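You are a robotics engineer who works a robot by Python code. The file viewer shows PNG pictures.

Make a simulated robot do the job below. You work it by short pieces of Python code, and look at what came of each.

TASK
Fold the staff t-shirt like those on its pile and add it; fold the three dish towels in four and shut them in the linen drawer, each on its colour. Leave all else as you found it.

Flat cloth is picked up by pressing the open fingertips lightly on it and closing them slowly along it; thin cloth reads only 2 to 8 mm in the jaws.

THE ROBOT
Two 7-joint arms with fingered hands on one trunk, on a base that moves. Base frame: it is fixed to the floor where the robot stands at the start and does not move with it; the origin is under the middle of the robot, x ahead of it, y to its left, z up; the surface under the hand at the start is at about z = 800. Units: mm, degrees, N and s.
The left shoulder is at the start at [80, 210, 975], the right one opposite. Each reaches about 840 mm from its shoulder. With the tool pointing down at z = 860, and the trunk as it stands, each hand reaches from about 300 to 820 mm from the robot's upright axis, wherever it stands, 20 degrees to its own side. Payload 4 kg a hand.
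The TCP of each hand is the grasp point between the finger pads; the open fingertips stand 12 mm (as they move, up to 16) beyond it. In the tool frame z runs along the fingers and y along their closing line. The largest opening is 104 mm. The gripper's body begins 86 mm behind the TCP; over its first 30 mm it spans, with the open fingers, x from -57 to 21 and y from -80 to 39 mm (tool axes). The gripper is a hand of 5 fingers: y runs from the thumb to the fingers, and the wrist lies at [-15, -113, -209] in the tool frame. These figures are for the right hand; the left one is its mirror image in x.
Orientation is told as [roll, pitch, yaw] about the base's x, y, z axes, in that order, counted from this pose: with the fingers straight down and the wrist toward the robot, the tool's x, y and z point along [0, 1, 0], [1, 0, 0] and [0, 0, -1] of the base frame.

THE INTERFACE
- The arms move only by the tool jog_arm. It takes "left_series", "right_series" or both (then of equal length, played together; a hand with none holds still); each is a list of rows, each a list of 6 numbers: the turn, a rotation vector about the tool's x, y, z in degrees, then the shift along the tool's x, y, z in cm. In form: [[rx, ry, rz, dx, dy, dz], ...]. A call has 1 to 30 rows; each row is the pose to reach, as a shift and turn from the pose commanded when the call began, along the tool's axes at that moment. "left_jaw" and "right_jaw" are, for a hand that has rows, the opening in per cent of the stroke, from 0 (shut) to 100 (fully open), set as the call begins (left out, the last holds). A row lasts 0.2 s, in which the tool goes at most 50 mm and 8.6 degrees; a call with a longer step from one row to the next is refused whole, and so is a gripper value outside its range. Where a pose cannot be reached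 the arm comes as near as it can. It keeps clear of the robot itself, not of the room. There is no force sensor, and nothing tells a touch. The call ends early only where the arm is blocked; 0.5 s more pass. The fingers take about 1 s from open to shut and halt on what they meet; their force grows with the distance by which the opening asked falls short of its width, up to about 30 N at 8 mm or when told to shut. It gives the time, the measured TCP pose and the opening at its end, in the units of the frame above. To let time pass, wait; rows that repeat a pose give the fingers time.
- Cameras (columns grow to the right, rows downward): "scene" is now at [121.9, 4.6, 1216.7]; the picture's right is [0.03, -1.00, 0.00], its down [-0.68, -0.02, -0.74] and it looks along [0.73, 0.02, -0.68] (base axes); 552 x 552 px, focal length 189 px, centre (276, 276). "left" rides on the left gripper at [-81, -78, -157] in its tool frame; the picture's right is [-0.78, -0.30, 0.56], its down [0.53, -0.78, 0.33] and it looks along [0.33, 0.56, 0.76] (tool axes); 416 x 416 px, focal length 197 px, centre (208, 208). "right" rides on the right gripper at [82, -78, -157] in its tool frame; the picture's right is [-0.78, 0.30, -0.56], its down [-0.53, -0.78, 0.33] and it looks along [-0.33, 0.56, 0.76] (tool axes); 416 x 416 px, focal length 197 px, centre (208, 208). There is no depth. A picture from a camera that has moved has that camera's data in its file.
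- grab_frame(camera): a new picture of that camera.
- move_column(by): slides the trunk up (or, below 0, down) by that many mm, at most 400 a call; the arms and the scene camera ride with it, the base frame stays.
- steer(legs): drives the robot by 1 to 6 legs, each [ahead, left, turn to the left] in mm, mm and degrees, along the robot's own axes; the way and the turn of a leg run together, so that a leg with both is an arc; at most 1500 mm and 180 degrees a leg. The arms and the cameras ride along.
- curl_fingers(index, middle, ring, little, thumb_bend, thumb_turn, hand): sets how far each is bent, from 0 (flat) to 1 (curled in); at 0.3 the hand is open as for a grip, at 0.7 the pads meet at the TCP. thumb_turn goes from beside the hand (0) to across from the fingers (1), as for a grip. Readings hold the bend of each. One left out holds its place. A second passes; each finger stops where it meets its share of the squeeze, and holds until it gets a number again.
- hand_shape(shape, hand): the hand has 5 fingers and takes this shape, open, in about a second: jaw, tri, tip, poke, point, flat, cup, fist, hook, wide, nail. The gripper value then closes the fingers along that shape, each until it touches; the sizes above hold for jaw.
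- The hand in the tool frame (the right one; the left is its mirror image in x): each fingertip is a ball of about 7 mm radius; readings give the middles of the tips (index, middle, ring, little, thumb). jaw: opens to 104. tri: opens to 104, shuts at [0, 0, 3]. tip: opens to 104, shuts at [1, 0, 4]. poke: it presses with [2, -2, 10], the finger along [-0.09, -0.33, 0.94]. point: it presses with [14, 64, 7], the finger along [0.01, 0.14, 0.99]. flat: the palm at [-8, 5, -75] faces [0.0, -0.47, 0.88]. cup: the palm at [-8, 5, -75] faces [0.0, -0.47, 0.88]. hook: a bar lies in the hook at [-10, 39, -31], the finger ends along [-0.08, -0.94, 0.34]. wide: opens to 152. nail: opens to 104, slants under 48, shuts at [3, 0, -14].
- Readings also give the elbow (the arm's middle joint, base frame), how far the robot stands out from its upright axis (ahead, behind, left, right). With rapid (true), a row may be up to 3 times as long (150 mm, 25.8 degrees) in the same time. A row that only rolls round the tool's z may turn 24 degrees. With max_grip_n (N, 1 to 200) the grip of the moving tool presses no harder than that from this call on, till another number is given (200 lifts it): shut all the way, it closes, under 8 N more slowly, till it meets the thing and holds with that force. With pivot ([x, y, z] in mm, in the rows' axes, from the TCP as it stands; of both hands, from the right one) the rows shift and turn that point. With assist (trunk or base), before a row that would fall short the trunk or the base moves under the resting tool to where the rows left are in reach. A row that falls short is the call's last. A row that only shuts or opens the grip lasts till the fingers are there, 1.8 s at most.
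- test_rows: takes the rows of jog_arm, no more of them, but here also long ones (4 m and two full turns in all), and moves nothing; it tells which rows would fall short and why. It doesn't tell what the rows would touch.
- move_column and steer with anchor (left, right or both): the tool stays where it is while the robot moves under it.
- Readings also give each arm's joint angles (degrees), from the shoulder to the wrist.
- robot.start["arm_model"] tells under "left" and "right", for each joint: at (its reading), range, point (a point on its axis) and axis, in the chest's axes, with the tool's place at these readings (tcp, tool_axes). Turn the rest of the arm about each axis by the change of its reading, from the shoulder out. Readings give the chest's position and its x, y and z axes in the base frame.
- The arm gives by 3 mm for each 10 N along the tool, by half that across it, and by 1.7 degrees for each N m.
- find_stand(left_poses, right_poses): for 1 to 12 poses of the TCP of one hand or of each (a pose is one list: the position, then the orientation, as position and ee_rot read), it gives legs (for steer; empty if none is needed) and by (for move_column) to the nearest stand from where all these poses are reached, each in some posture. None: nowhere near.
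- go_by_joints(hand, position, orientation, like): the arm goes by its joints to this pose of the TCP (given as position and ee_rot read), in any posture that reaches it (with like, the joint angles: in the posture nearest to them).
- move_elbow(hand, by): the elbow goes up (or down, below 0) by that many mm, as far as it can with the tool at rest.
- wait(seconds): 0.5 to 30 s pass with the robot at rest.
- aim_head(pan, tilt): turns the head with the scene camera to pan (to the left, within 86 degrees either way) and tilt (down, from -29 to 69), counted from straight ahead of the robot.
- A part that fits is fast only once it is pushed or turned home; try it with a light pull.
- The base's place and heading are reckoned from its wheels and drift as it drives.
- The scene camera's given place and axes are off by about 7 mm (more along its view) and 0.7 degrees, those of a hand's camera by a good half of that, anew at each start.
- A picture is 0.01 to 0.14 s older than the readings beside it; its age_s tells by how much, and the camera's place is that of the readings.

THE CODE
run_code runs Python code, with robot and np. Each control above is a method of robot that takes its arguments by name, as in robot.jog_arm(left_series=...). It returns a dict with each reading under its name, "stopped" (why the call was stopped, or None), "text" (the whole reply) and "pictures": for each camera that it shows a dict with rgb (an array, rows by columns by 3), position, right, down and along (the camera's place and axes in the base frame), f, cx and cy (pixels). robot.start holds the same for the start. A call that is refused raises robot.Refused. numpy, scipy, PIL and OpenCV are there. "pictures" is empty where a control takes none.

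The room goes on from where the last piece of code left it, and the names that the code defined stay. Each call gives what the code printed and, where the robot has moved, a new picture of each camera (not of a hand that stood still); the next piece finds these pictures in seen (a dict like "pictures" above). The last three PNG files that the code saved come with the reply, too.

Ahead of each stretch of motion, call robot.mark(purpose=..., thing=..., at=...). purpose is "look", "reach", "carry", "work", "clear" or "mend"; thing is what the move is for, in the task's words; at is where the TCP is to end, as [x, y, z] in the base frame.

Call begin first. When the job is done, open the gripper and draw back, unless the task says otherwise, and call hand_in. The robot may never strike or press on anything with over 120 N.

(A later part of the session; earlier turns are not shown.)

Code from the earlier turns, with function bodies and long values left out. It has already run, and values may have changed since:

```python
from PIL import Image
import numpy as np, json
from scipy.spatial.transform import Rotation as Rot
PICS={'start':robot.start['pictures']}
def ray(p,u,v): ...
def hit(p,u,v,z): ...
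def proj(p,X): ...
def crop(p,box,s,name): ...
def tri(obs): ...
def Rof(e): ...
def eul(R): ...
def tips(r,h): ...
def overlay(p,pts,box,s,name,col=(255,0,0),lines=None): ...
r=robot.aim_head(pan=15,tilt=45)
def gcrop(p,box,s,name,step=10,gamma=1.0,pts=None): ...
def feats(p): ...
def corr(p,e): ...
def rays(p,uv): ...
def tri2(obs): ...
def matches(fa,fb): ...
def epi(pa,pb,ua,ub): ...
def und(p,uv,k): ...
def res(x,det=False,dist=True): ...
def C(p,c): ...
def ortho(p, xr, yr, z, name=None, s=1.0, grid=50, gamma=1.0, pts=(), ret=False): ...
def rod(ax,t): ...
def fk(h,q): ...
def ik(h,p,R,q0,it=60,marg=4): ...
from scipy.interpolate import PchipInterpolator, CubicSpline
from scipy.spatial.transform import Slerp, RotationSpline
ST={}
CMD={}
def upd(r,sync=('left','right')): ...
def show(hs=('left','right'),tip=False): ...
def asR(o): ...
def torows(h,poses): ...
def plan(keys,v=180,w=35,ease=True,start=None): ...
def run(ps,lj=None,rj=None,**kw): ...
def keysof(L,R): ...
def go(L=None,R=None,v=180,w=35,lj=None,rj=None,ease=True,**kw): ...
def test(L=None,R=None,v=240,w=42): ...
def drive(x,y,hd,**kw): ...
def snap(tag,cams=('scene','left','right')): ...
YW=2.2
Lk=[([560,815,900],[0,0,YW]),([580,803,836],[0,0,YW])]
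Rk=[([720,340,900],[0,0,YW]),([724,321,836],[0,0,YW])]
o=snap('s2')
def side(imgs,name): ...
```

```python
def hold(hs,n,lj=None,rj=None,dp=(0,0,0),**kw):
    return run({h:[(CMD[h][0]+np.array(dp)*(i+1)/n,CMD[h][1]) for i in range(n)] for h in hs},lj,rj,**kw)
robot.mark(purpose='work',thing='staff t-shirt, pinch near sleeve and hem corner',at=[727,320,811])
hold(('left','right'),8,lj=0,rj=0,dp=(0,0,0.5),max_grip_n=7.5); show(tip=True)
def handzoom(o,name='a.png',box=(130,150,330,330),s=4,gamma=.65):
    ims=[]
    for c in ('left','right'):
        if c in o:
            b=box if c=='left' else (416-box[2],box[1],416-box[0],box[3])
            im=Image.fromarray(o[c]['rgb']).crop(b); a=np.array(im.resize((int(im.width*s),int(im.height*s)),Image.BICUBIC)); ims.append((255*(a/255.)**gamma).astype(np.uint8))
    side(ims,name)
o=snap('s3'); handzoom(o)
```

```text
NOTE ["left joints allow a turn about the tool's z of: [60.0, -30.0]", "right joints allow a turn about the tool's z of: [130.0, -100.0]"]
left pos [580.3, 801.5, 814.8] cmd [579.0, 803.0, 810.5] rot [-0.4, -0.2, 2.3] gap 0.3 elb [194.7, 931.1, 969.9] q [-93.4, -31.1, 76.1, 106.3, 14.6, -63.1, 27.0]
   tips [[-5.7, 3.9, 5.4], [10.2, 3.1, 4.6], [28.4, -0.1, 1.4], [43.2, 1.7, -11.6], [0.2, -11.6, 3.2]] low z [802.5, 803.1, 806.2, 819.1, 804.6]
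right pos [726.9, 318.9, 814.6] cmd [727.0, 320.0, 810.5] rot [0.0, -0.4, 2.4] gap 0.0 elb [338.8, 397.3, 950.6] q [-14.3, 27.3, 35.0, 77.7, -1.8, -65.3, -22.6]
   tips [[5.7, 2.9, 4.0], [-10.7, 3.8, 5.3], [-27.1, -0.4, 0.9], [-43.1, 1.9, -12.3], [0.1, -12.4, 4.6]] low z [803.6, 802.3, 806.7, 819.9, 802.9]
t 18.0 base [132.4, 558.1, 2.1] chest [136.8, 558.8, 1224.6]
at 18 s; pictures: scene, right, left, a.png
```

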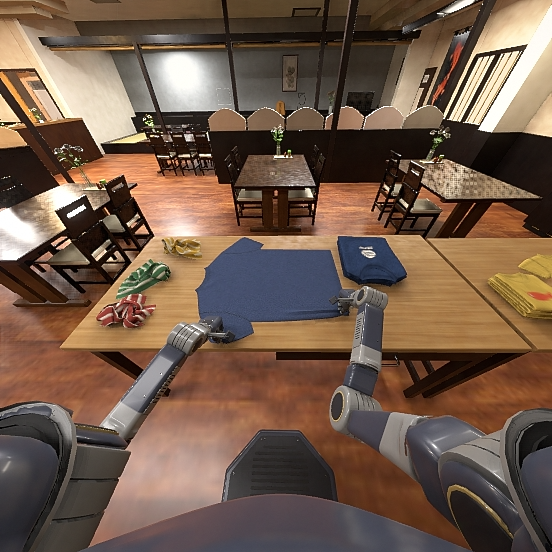

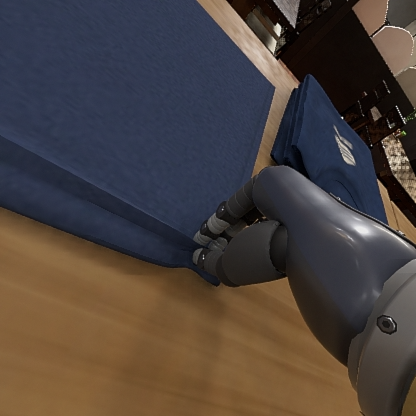

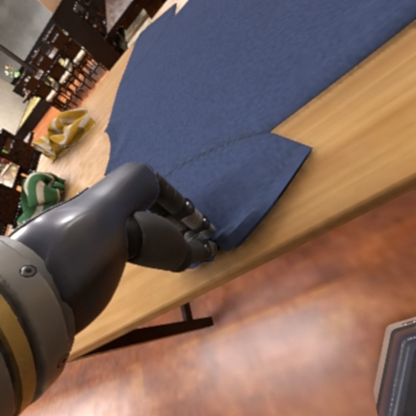

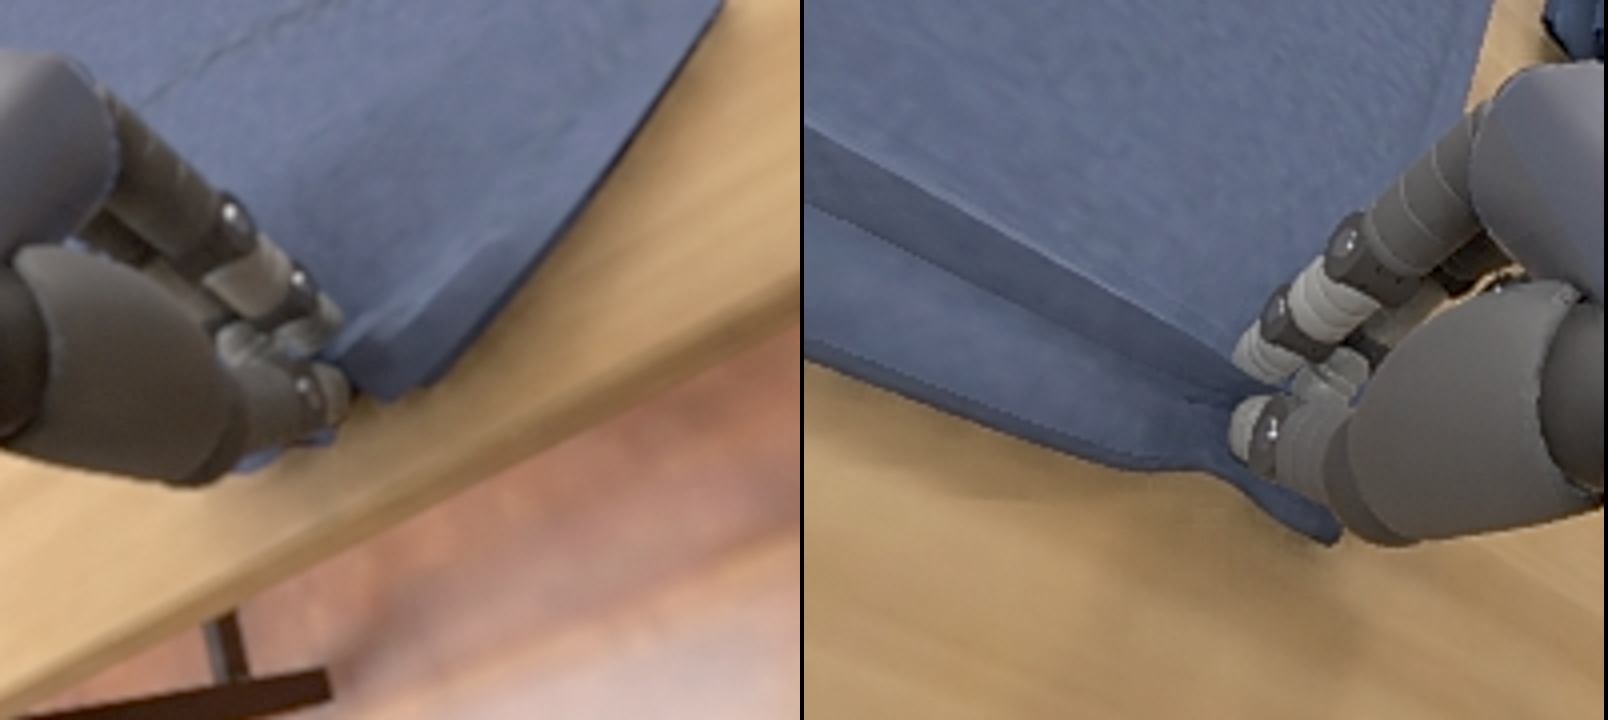

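```python
_run=run
def run(ps,lj=None,rj=None,**kw):
    N=len(next(iter(ps.values()))); nch=-(-N//30); sz=-(-N//nch)
    for i in range(0,N,sz):
        a={h+'_series':torows(h,p[i:i+sz]) for h,p in ps.items()}
        if lj is not None and i==0: a['left_jaw']=lj
        if rj is not None and i==0: a['right_jaw']=rj
        r=robot.jog_arm(**a,**kw); upd(r,sync=())
        for h,p in ps.items(): CMD[h]=p[i:i+sz][-1]
        extra=[l for l in r['text'].split('\n') if not any(l.startswith(k) for k in ('time_s','left_','right_','trunk travel','robot x','stands out','chest ','head pan','left joints allow','right joints allow'))]
        if extra: print('NOTE',extra)
        far=[h for h in ps if np.linalg.norm(CMD[h][0]-ST[h+'_position'])>14]
        if r.get('stopped') or far:
            print('SHORT',far,[(CMD[h][0].round(),ST[h+'_position']) for h in ps]); upd(r,sync=tuple(ps)); raise RuntimeError('move fell short')
    return r
U=np.array([np.cos(np.radians(YW)),np.sin(np.radians(YW)),0]); Vv=np.array([-U[1],U[0],0]); Z=np.array([0,0,1.])
def rel(h,*ds): return [(CMD[h][0]+np.array(d,float),CMD[h][1]) for d in ds]
robot.mark(purpose='work',thing='staff t-shirt, draw it nearer',at=[560,314,835])
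go(rel('left',8*Z,26*Z-30*U),rel('right',8*Z,26*Z-30*U),v=[25,60],lj=0,rj=0,max_grip_n=30); show(tip=True)
o=snap('s4'); handzoom(o)
```

```text
left pos [549.7, 801.0, 836.6] cmd [549.0, 801.8, 836.5] rot [-0.3, 0.2, 2.3] gap 0.3 elb [168.2, 941.1, 980.0] q [-85.3, -33.8, 69.3, 114.5, 15.1, -66.3, 28.4]
   tips [[-7.1, 3.0, 3.9], [10.2, 3.1, 4.6], [27.5, 0.2, 1.0], [43.2, 1.7, -11.6], [0.1, -7.0, 3.5]] low z [825.7, 824.9, 828.5, 841.0, 826.1]
right pos [696.6, 316.8, 837.0] cmd [697.0, 318.8, 836.5] rot [-0.1, -0.1, 2.5] gap 0.0 elb [318.1, 397.0, 941.2] q [-17.4, 23.7, 37.4, 87.8, -0.8, -71.9, -22.6]
   tips [[6.7, 3.8, 4.5], [-10.9, 0.9, 3.4], [-27.4, -1.0, 1.4], [-43.1, 1.9, -12.3], [0.7, -6.6, 2.9]] low z [825.5, 826.6, 828.6, 842.4, 827.1]
t 20.0 base [132.4, 558.1, 2.1] chest [137.5, 559.8, 1224.2]
at 20 s; pictures: scene, right, left, a.png
```

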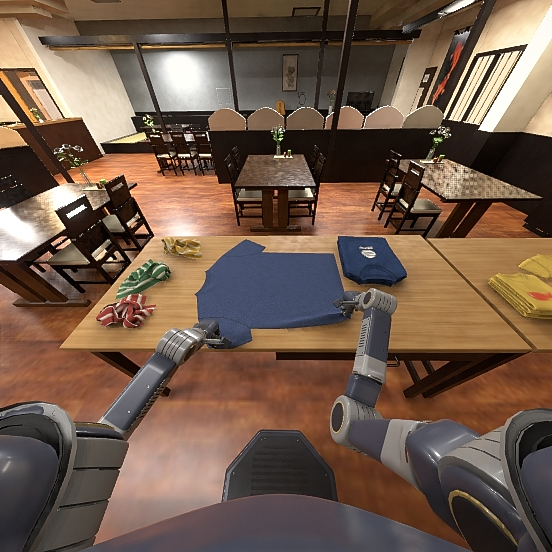

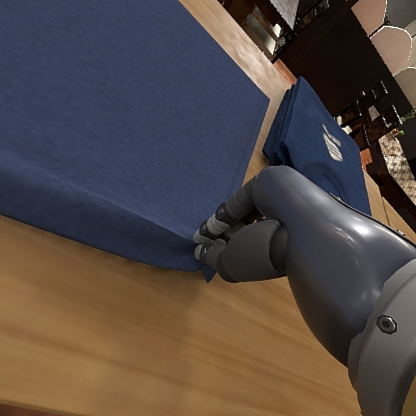

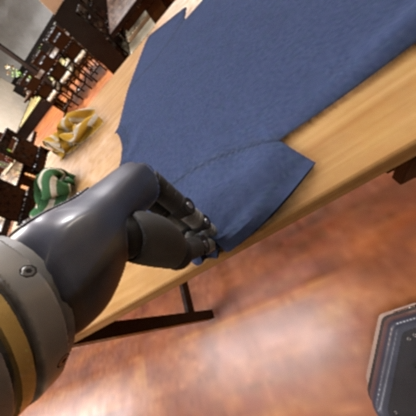

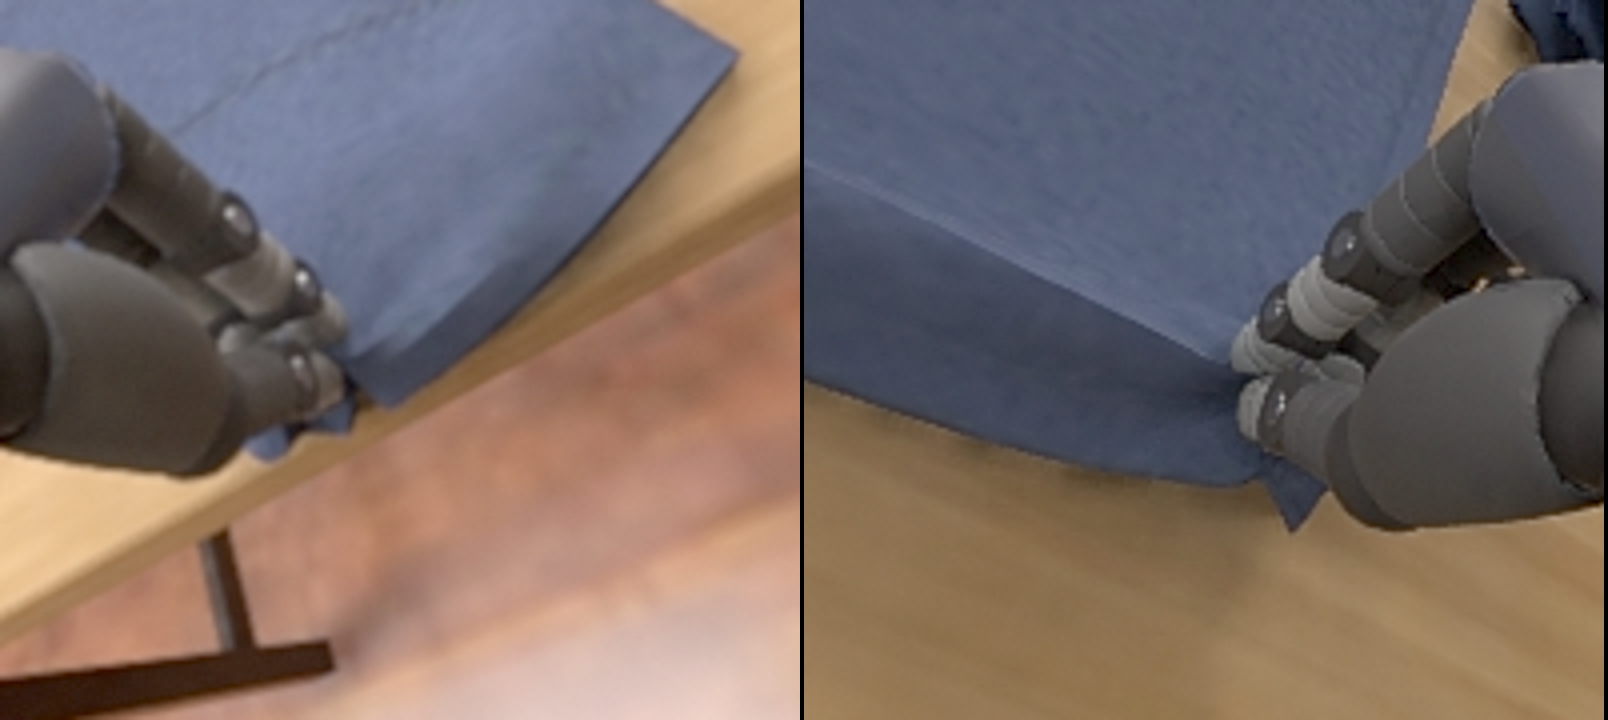

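```python
ortho(o['scene'],(450,1350),(150,1150),803,'a.png',s=1.3,grid=50,gamma=.7)
```

```text
at 20 s; pictures: a.png
```

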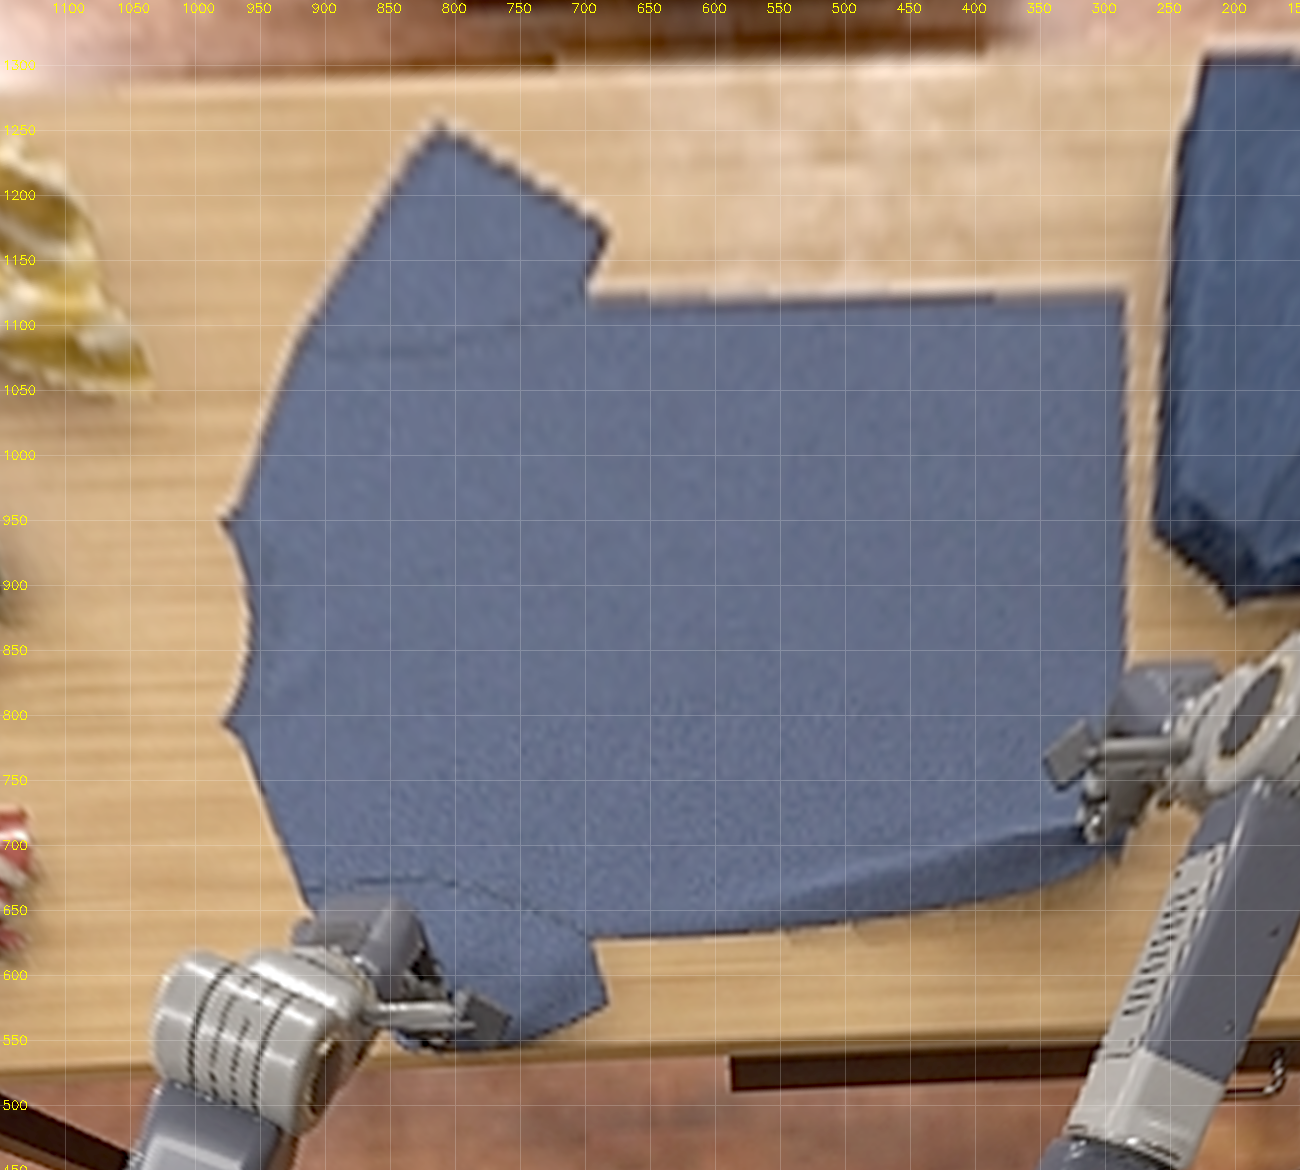

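```python
Lk=rel('left',-130*U+3*Vv); Rk=rel('right',-113*U+3*Vv)
test(Lk,Rk)
go(Lk,Rk,v=90); show()
o=snap('s5'); handzoom(o,'b.png')
ortho(o['scene'],(350,1250),(150,1150),803,'a.png',s=1.3,grid=50,gamma=.7)
```

```text
3 rows: every row is in reach
left fingertips at the last pose, as now bent (base frame): [[422.0, 792.0, 833.0], [421.0, 810.0, 832.0], [418.0, 825.0, 836.0], [419.0, 842.0, 849.0], [412.0, 798.0, 834.0]]
right fingertips at the last pose, as now bent (base frame): [[586.0, 324.0, 832.0], [584.0, 305.0, 833.0], [582.0, 289.0, 836.0], [586.0, 274.0, 849.0], [575.0, 316.0, 834.0]]
left pos [419.0, 798.6, 838.4] cmd [419.0, 799.9, 836.5] rot [-0.3, 0.1, 2.4] gap 0.3 elb [46.6, 966.6, 1061.7] q [-54.8, -53.8, 32.0, 132.4, 2.2, -53.5, 41.1]
right pos [582.3, 315.6, 838.3] cmd [584.0, 317.5, 836.5] rot [-0.2, -0.1, 2.5] gap 0.0 elb [201.2, 356.9, 921.5] q [-23.4, -0.2, 37.8, 110.4, 9.3, -74.2, -14.4]
t 26.0 base [132.4, 558.1, 2.1] chest [135.9, 558.4, 1225.2]
at 26 s; pictures: scene, right, left, b.png, a.png
```

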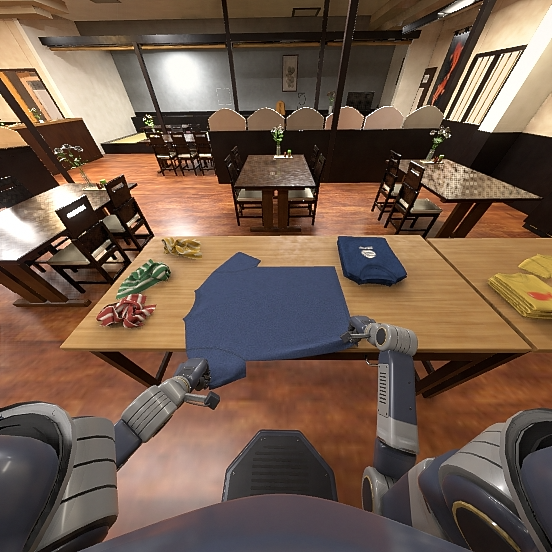

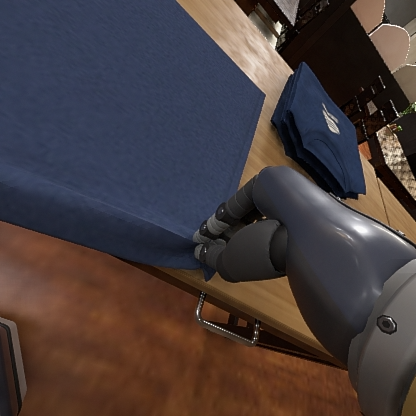

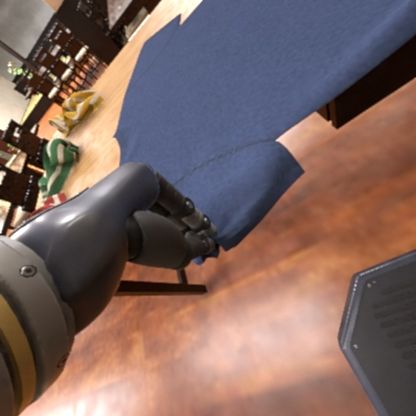

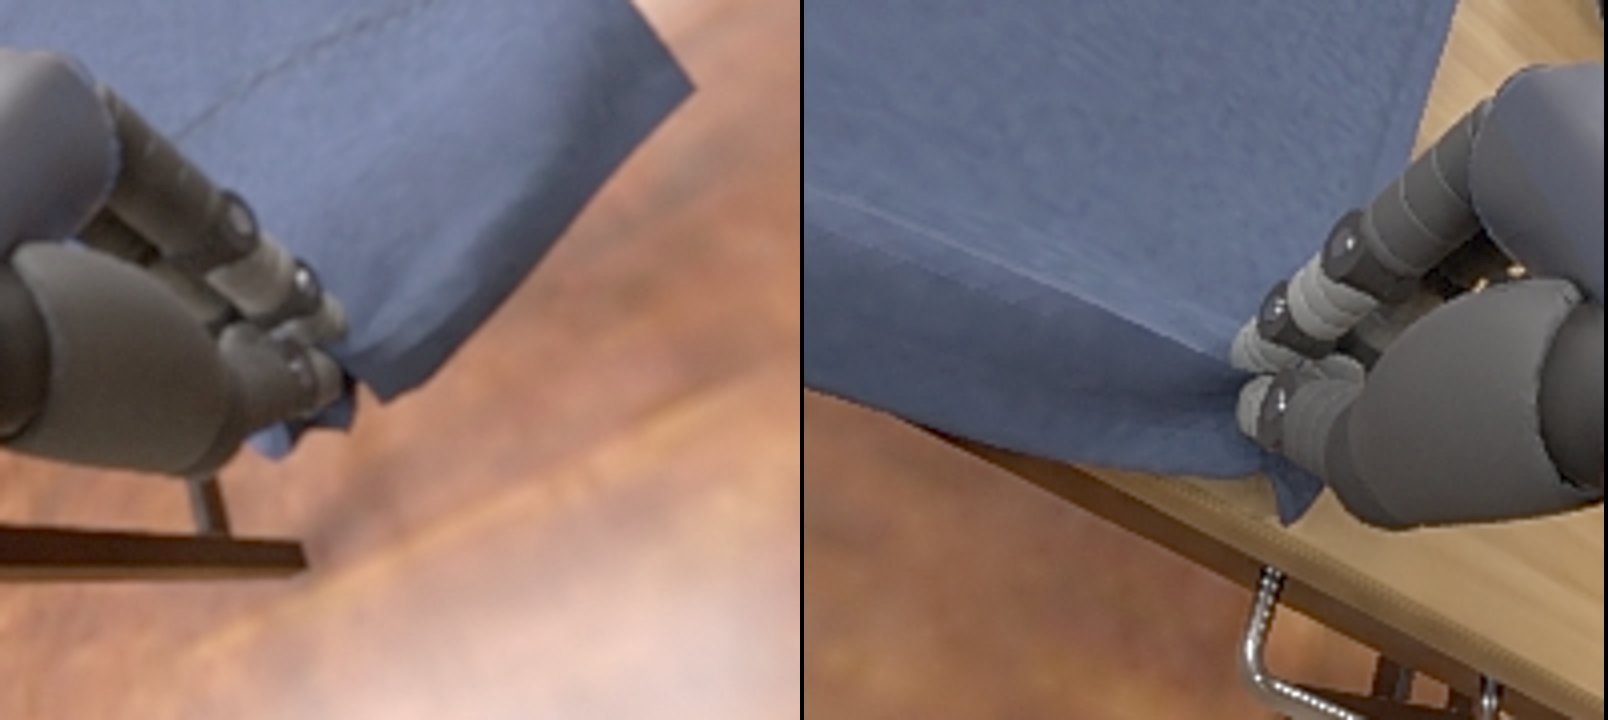

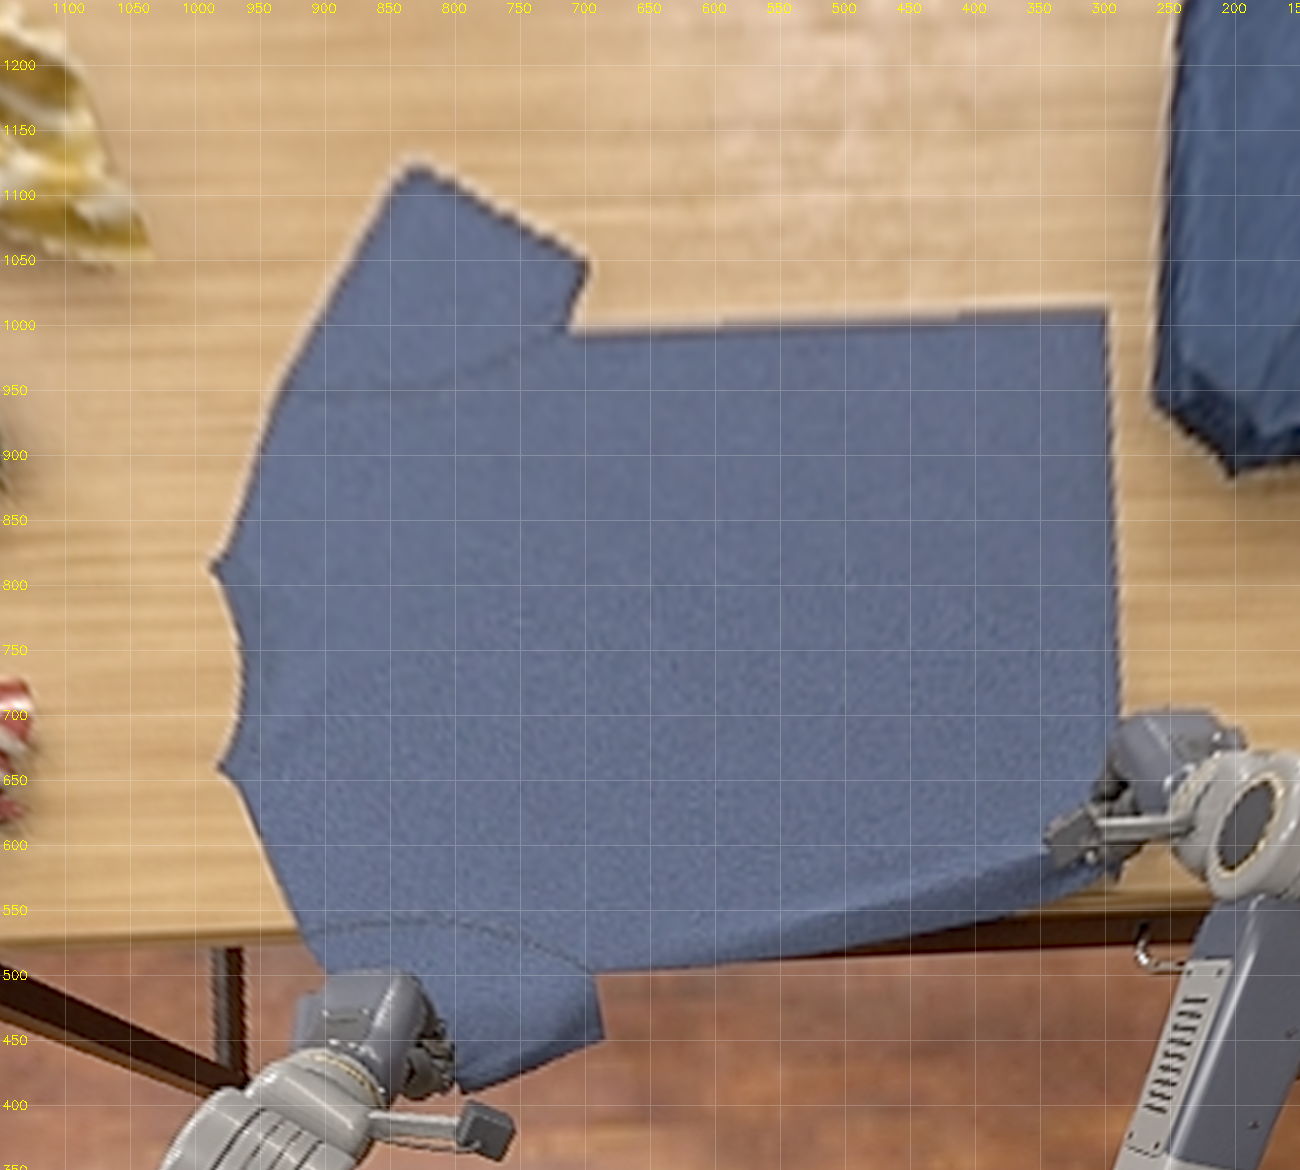

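```python
def arc(c,rx,rz,angs,pitch,d=U,yaw=YW,p0=0):
    out=[]
    for i,a in enumerate(angs):
        t=np.radians(a); f=(a-angs[0])/(angs[-1]-angs[0])
        out.append((np.array(c)-d*rx*np.cos(t)+Z*rz*np.sin(t),[0,p0+(pitch-p0)*f,yaw]))
    return out
angs=[30,50,70,90,110,130,150,170]
Lk=arc([606,807,813],186,180,angs,20)
Rk=arc([630,319,822],48,66,angs,35)
Lk[-1]=(np.array([784,814,838]),Lk[-1][1]); Rk[-1]=(np.array([678,321,834]),Rk[-1][1])
test(Lk,Rk)
robot.mark(purpose='work',thing='staff t-shirt, fold the near side',at=[784,814,838])
go(Lk,Rk,v=150); show()
o=snap('s6'); handzoom(o,'b.png')
ortho(o['scene'],(450,1200),(150,1150),810,'a.png',s=1.3,grid=50,gamma=.7)
```

```text
12 rows: every row is in reach
left fingertips at the last pose, as now bent (base frame): [[785.0, 807.0, 834.0], [784.0, 825.0, 833.0], [782.0, 840.0, 838.0], [788.0, 857.0, 850.0], [776.0, 813.0, 839.0]]
right fingertips at the last pose, as now bent (base frame): [[676.0, 327.0, 828.0], [675.0, 309.0, 830.0], [676.0, 293.0, 834.0], [686.0, 277.0, 843.0], [669.0, 320.0, 836.0]]
left pos [785.2, 815.4, 840.6] cmd [784.0, 814.0, 838.0] rot [-0.2, 19.8, 2.5] gap 0.3 elb [456.4, 743.2, 1060.6] q [-5.5, 59.8, 32.7, 35.0, -24.0, -73.4, -12.4]
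right pos [676.2, 320.4, 834.5] cmd [678.0, 321.0, 834.0] rot [0.0, 34.8, 2.1] gap 0.0 elb [420.3, 396.0, 1003.8] q [-7.9, 46.1, 30.7, 58.4, -21.2, -97.3, -18.4]
t 32.7 base [132.4, 558.1, 2.1] chest [139.1, 558.3, 1225.0]
at 33 s; pictures: scene, right, left, b.png, a.png
```

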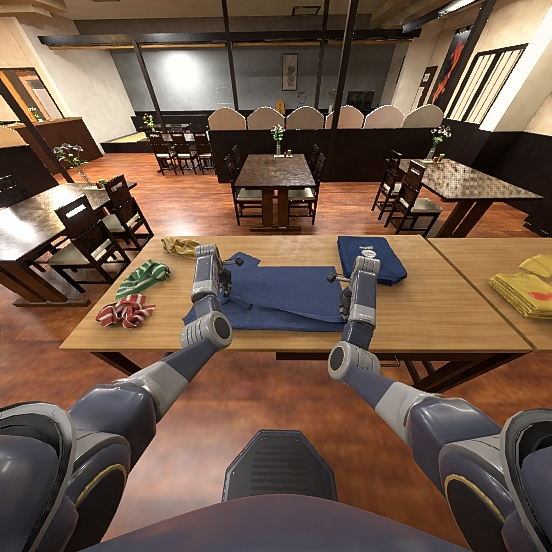

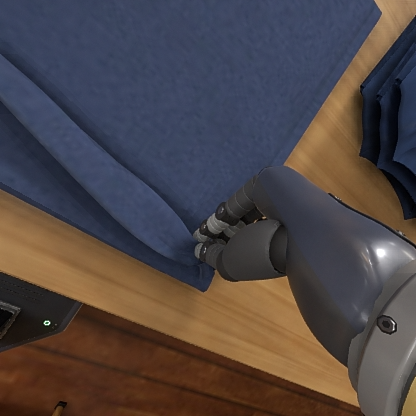

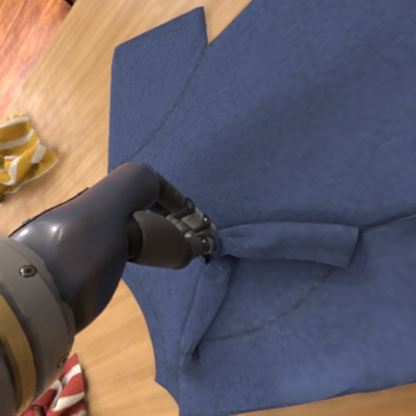

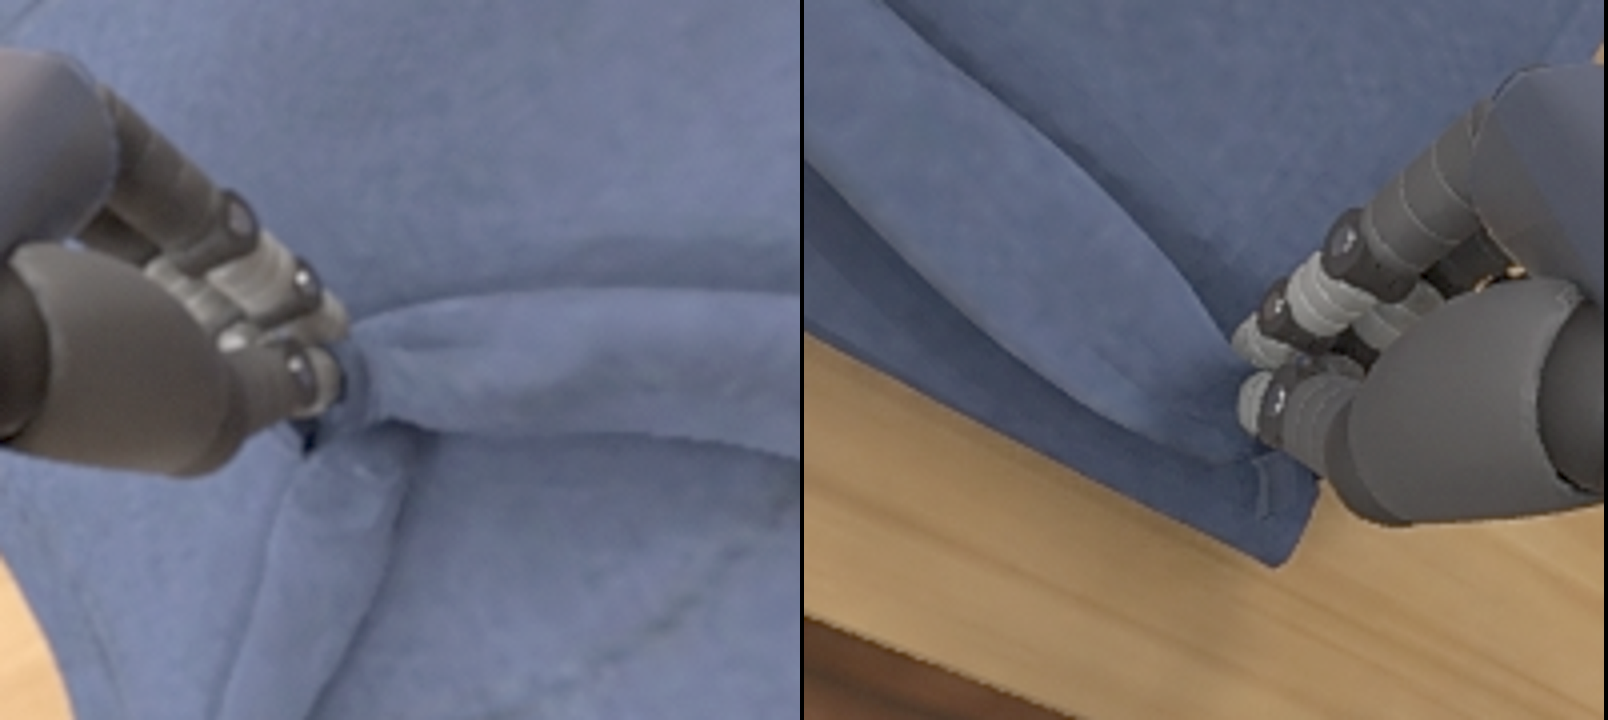

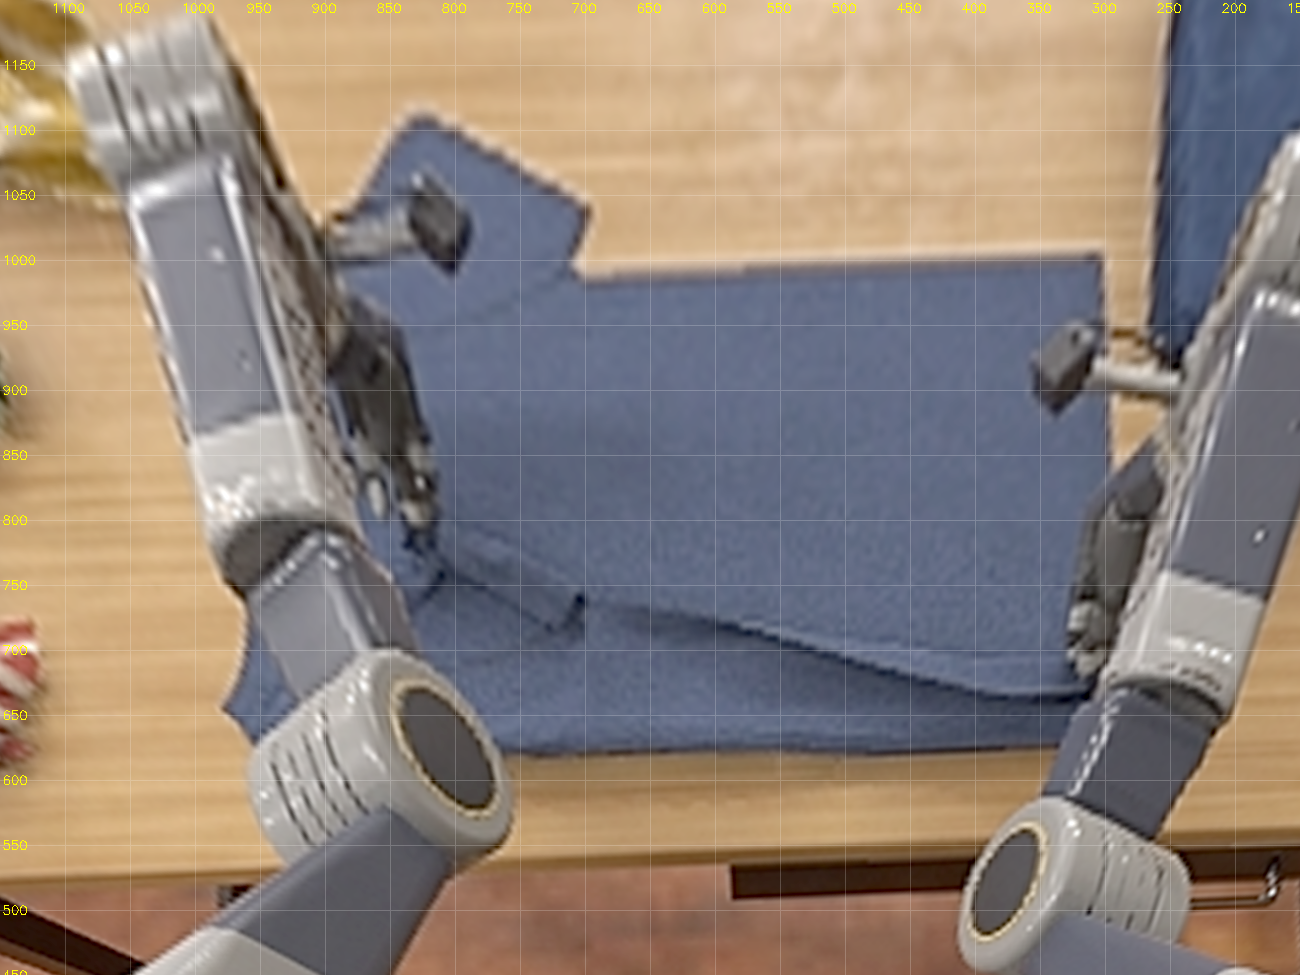

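```python
robot.mark(purpose='clear',thing='staff t-shirt, near side',at=[830,816,900])
def seq(*pss):
    out={}
    for ps in pss:
        for h,p in ps.items(): out.setdefault(h,[]).extend(p)
    return out
def still(hs,n,start=None): return {h:[(start or CMD)[h]]*n for h in hs}
Lk=[([800,815,834],[0,15,YW]),([840,816,836],[0,5,YW]),([845,830,910],[0,-10,YW])]
Rk=[([698,322,832],[0,28,YW]),([742,323,834],[0,15,YW]),([775,315,910],[0,0,YW])]
test(Lk,Rk)
run(seq(still(('left','right'),2),plan(keysof(Lk,Rk),v=[70,80,140])),lj=28,rj=28); show()
o=snap('s7')
ortho(o['scene'],(450,1200),(150,1150),810,'a.png',s=1.3,grid=50,gamma=.7)
```

```text
6 rows: every row is in reach
left fingertips at the last pose, as now bent (base frame): [[849.0, 823.0, 907.0], [848.0, 841.0, 907.0], [843.0, 857.0, 910.0], [842.0, 873.0, 923.0], [839.0, 829.0, 907.0]]
right fingertips at the last pose, as now bent (base frame): [[778.0, 322.0, 905.0], [775.0, 303.0, 906.0], [773.0, 287.0, 909.0], [777.0, 271.0, 922.0], [767.0, 315.0, 907.0]]
left pos [844.7, 829.5, 911.6] cmd [845.0, 830.0, 910.0] rot [-0.1, -10.1, 2.4] gap 29.8 elb [425.4, 726.2, 1018.5] q [-10.4, 50.4, 34.4, 58.2, -10.2, -57.1, -21.5]
right pos [772.4, 313.7, 910.9] cmd [775.0, 315.0, 910.0] rot [-0.3, 0.0, 2.1] gap 30.6 elb [407.5, 405.2, 993.7] q [-10.9, 43.0, 33.3, 75.6, -9.2, -77.5, -23.1]
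t 37.1 base [132.4, 558.1, 2.1] chest [139.1, 558.3, 1224.8]
at 37 s; pictures: scene, right, left, a.png
```

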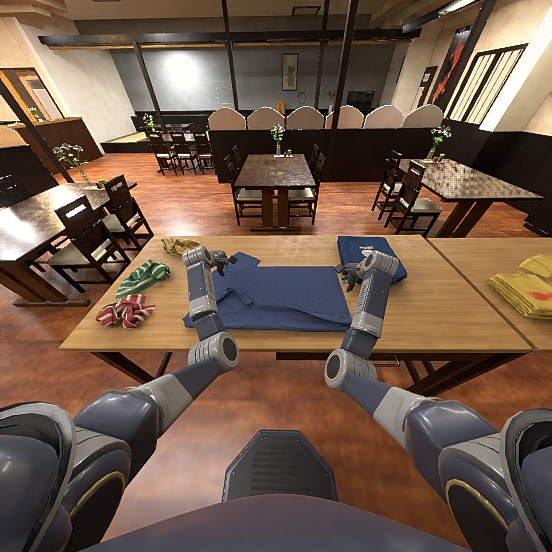

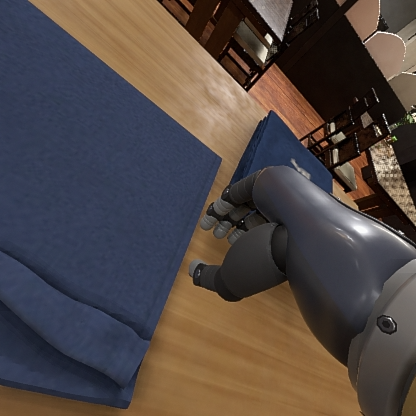

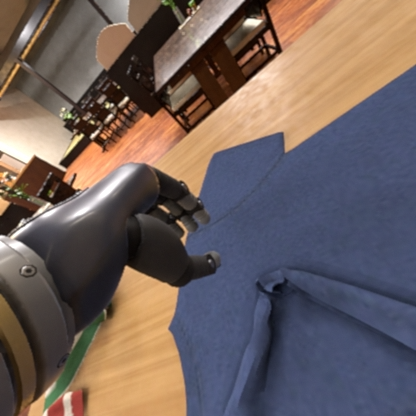

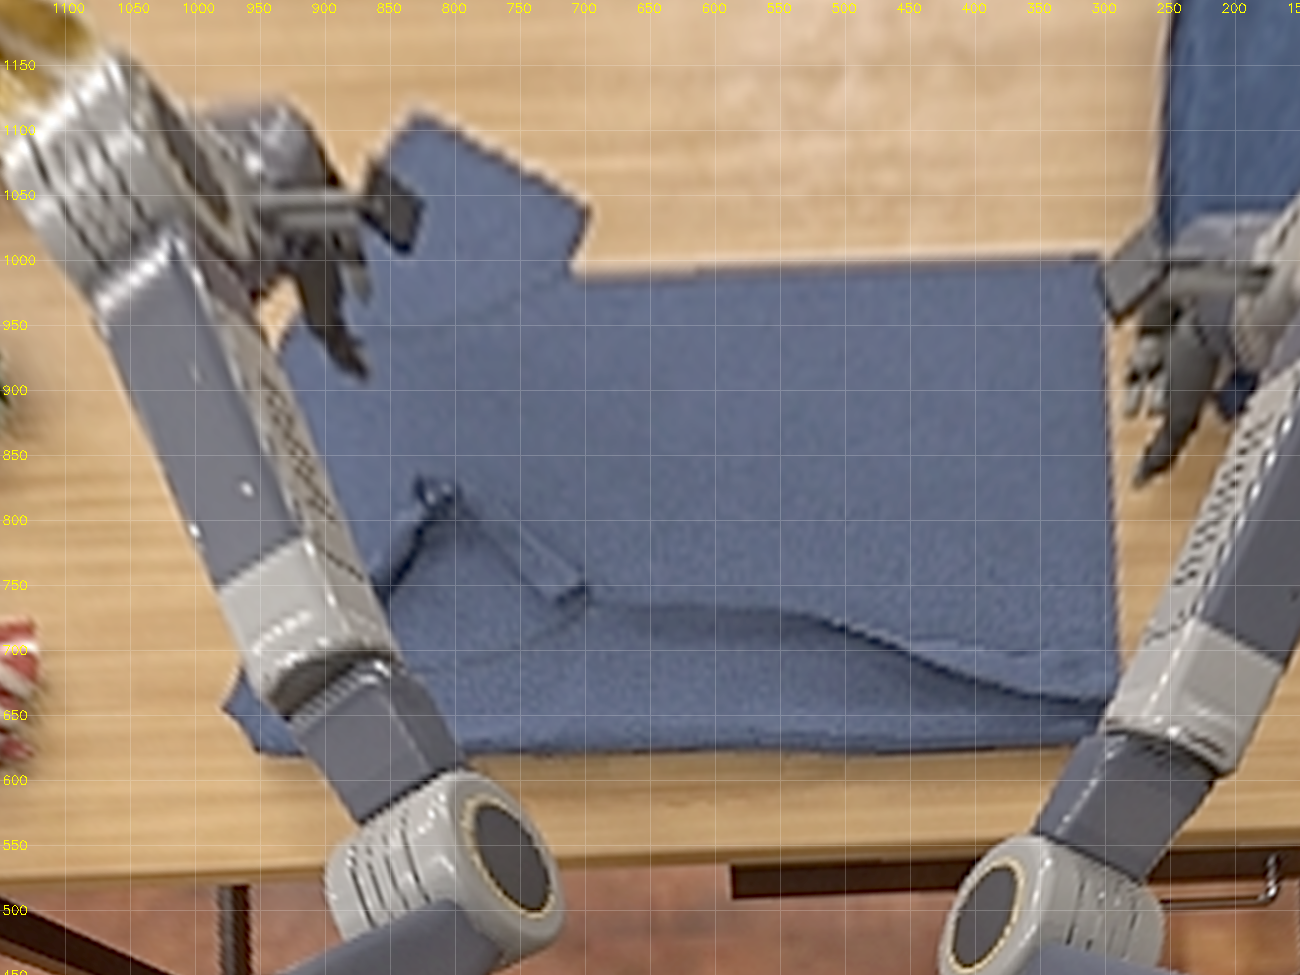

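```python
side([ortho(o['left'],(600,900),(650,1000),812,s=2.2,gamma=.6),ortho(o['right'],(580,880),(250,600),812,s=2.2,gamma=.6)],'a.png')
gcrop(o['right'],(0,230,200,416),5,'b.png',gamma=.55)
```

```text
at 37 s; pictures: a.png, b.png
```

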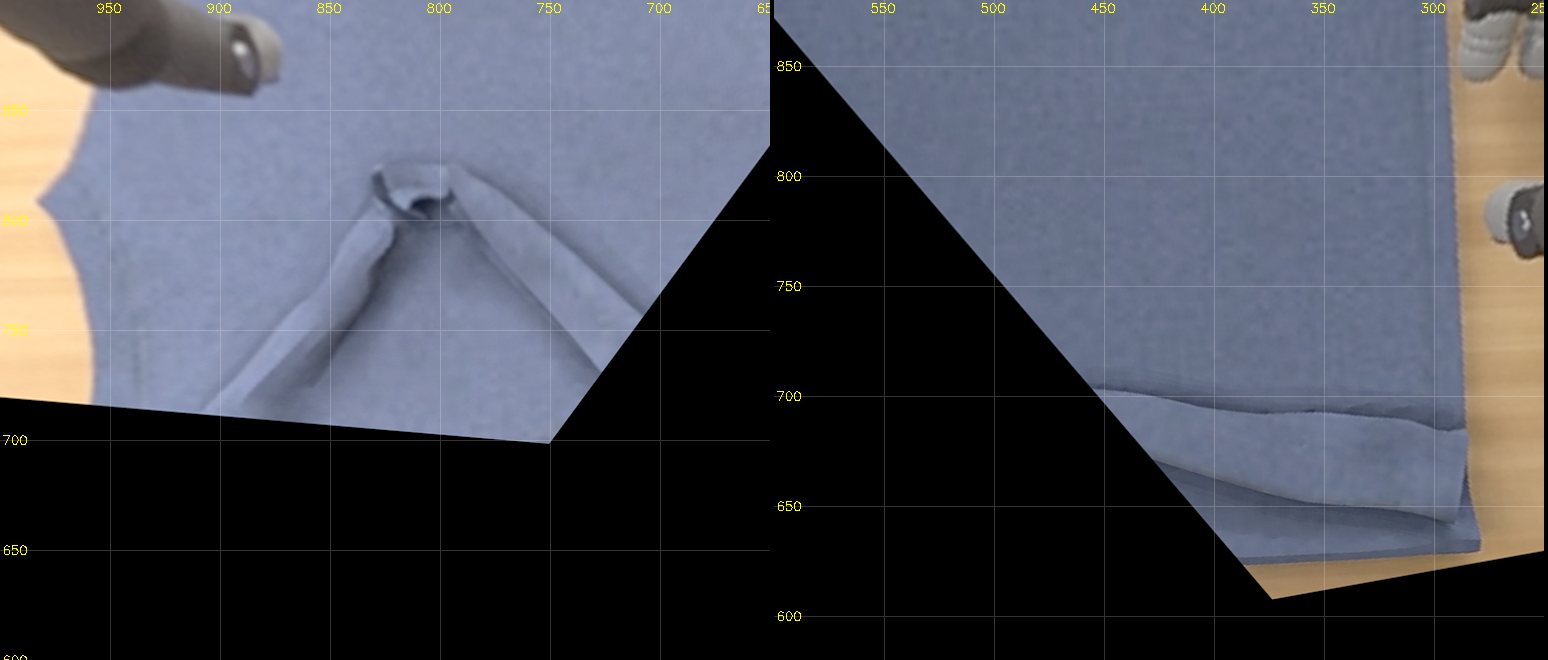

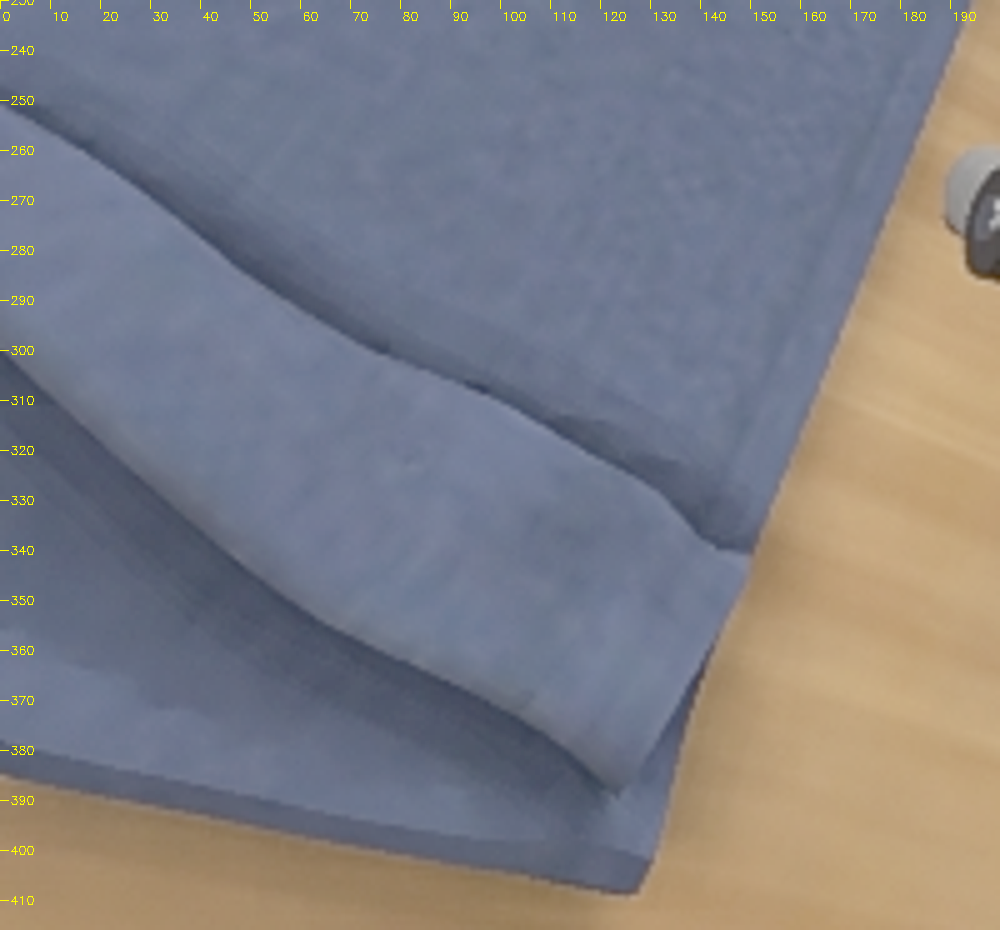

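```python
def at_tip(P,e,tipv):  # TCP for a tool point at P
    return (np.array(P,float)-Rof(e)@np.array(tipv,float),e)
th=[0,-30.5,3]; e=[0,-25,YW]
Rk=[at_tip([642,350,865],e,th),at_tip([637,350,818],e,th),at_tip([680,352,819],e,th),at_tip([735,354,821],e,th),([790,340,900],[0,-10,YW])]
test(None,Rk)
robot.mark(purpose='mend',thing='staff t-shirt, turned-back hem corner',at=[760,354,835])
go(None,Rk,v=[170,80,70,80,140],rj=45); show(('right',))
o=snap('s8')
side([ortho(o['scene'],(580,880),(250,700),810,s=2,gamma=.6),ortho(o['right'],(580,880),(250,600),810,s=2,gamma=.6)],'a.png')
```

```text
10 rows: every row is in reach
right fingertips at the last pose, as now bent (base frame): [[810.0, 346.0, 900.0], [811.0, 329.0, 900.0], [811.0, 312.0, 904.0], [811.0, 297.0, 916.0], [766.0, 338.0, 893.0]]
right pos [788.7, 338.8, 901.3] cmd [790.0, 340.0, 900.0] rot [0.0, -10.0, 2.3] gap 47.5 elb [377.4, 418.0, 977.7] q [-16.7, 37.0, 36.3, 78.9, -4.8, -64.7, -22.5]
t 40.6 base [132.4, 558.1, 2.1] chest [139.0, 558.3, 1225.5]
at 41 s; pictures: scene, right, a.png
```

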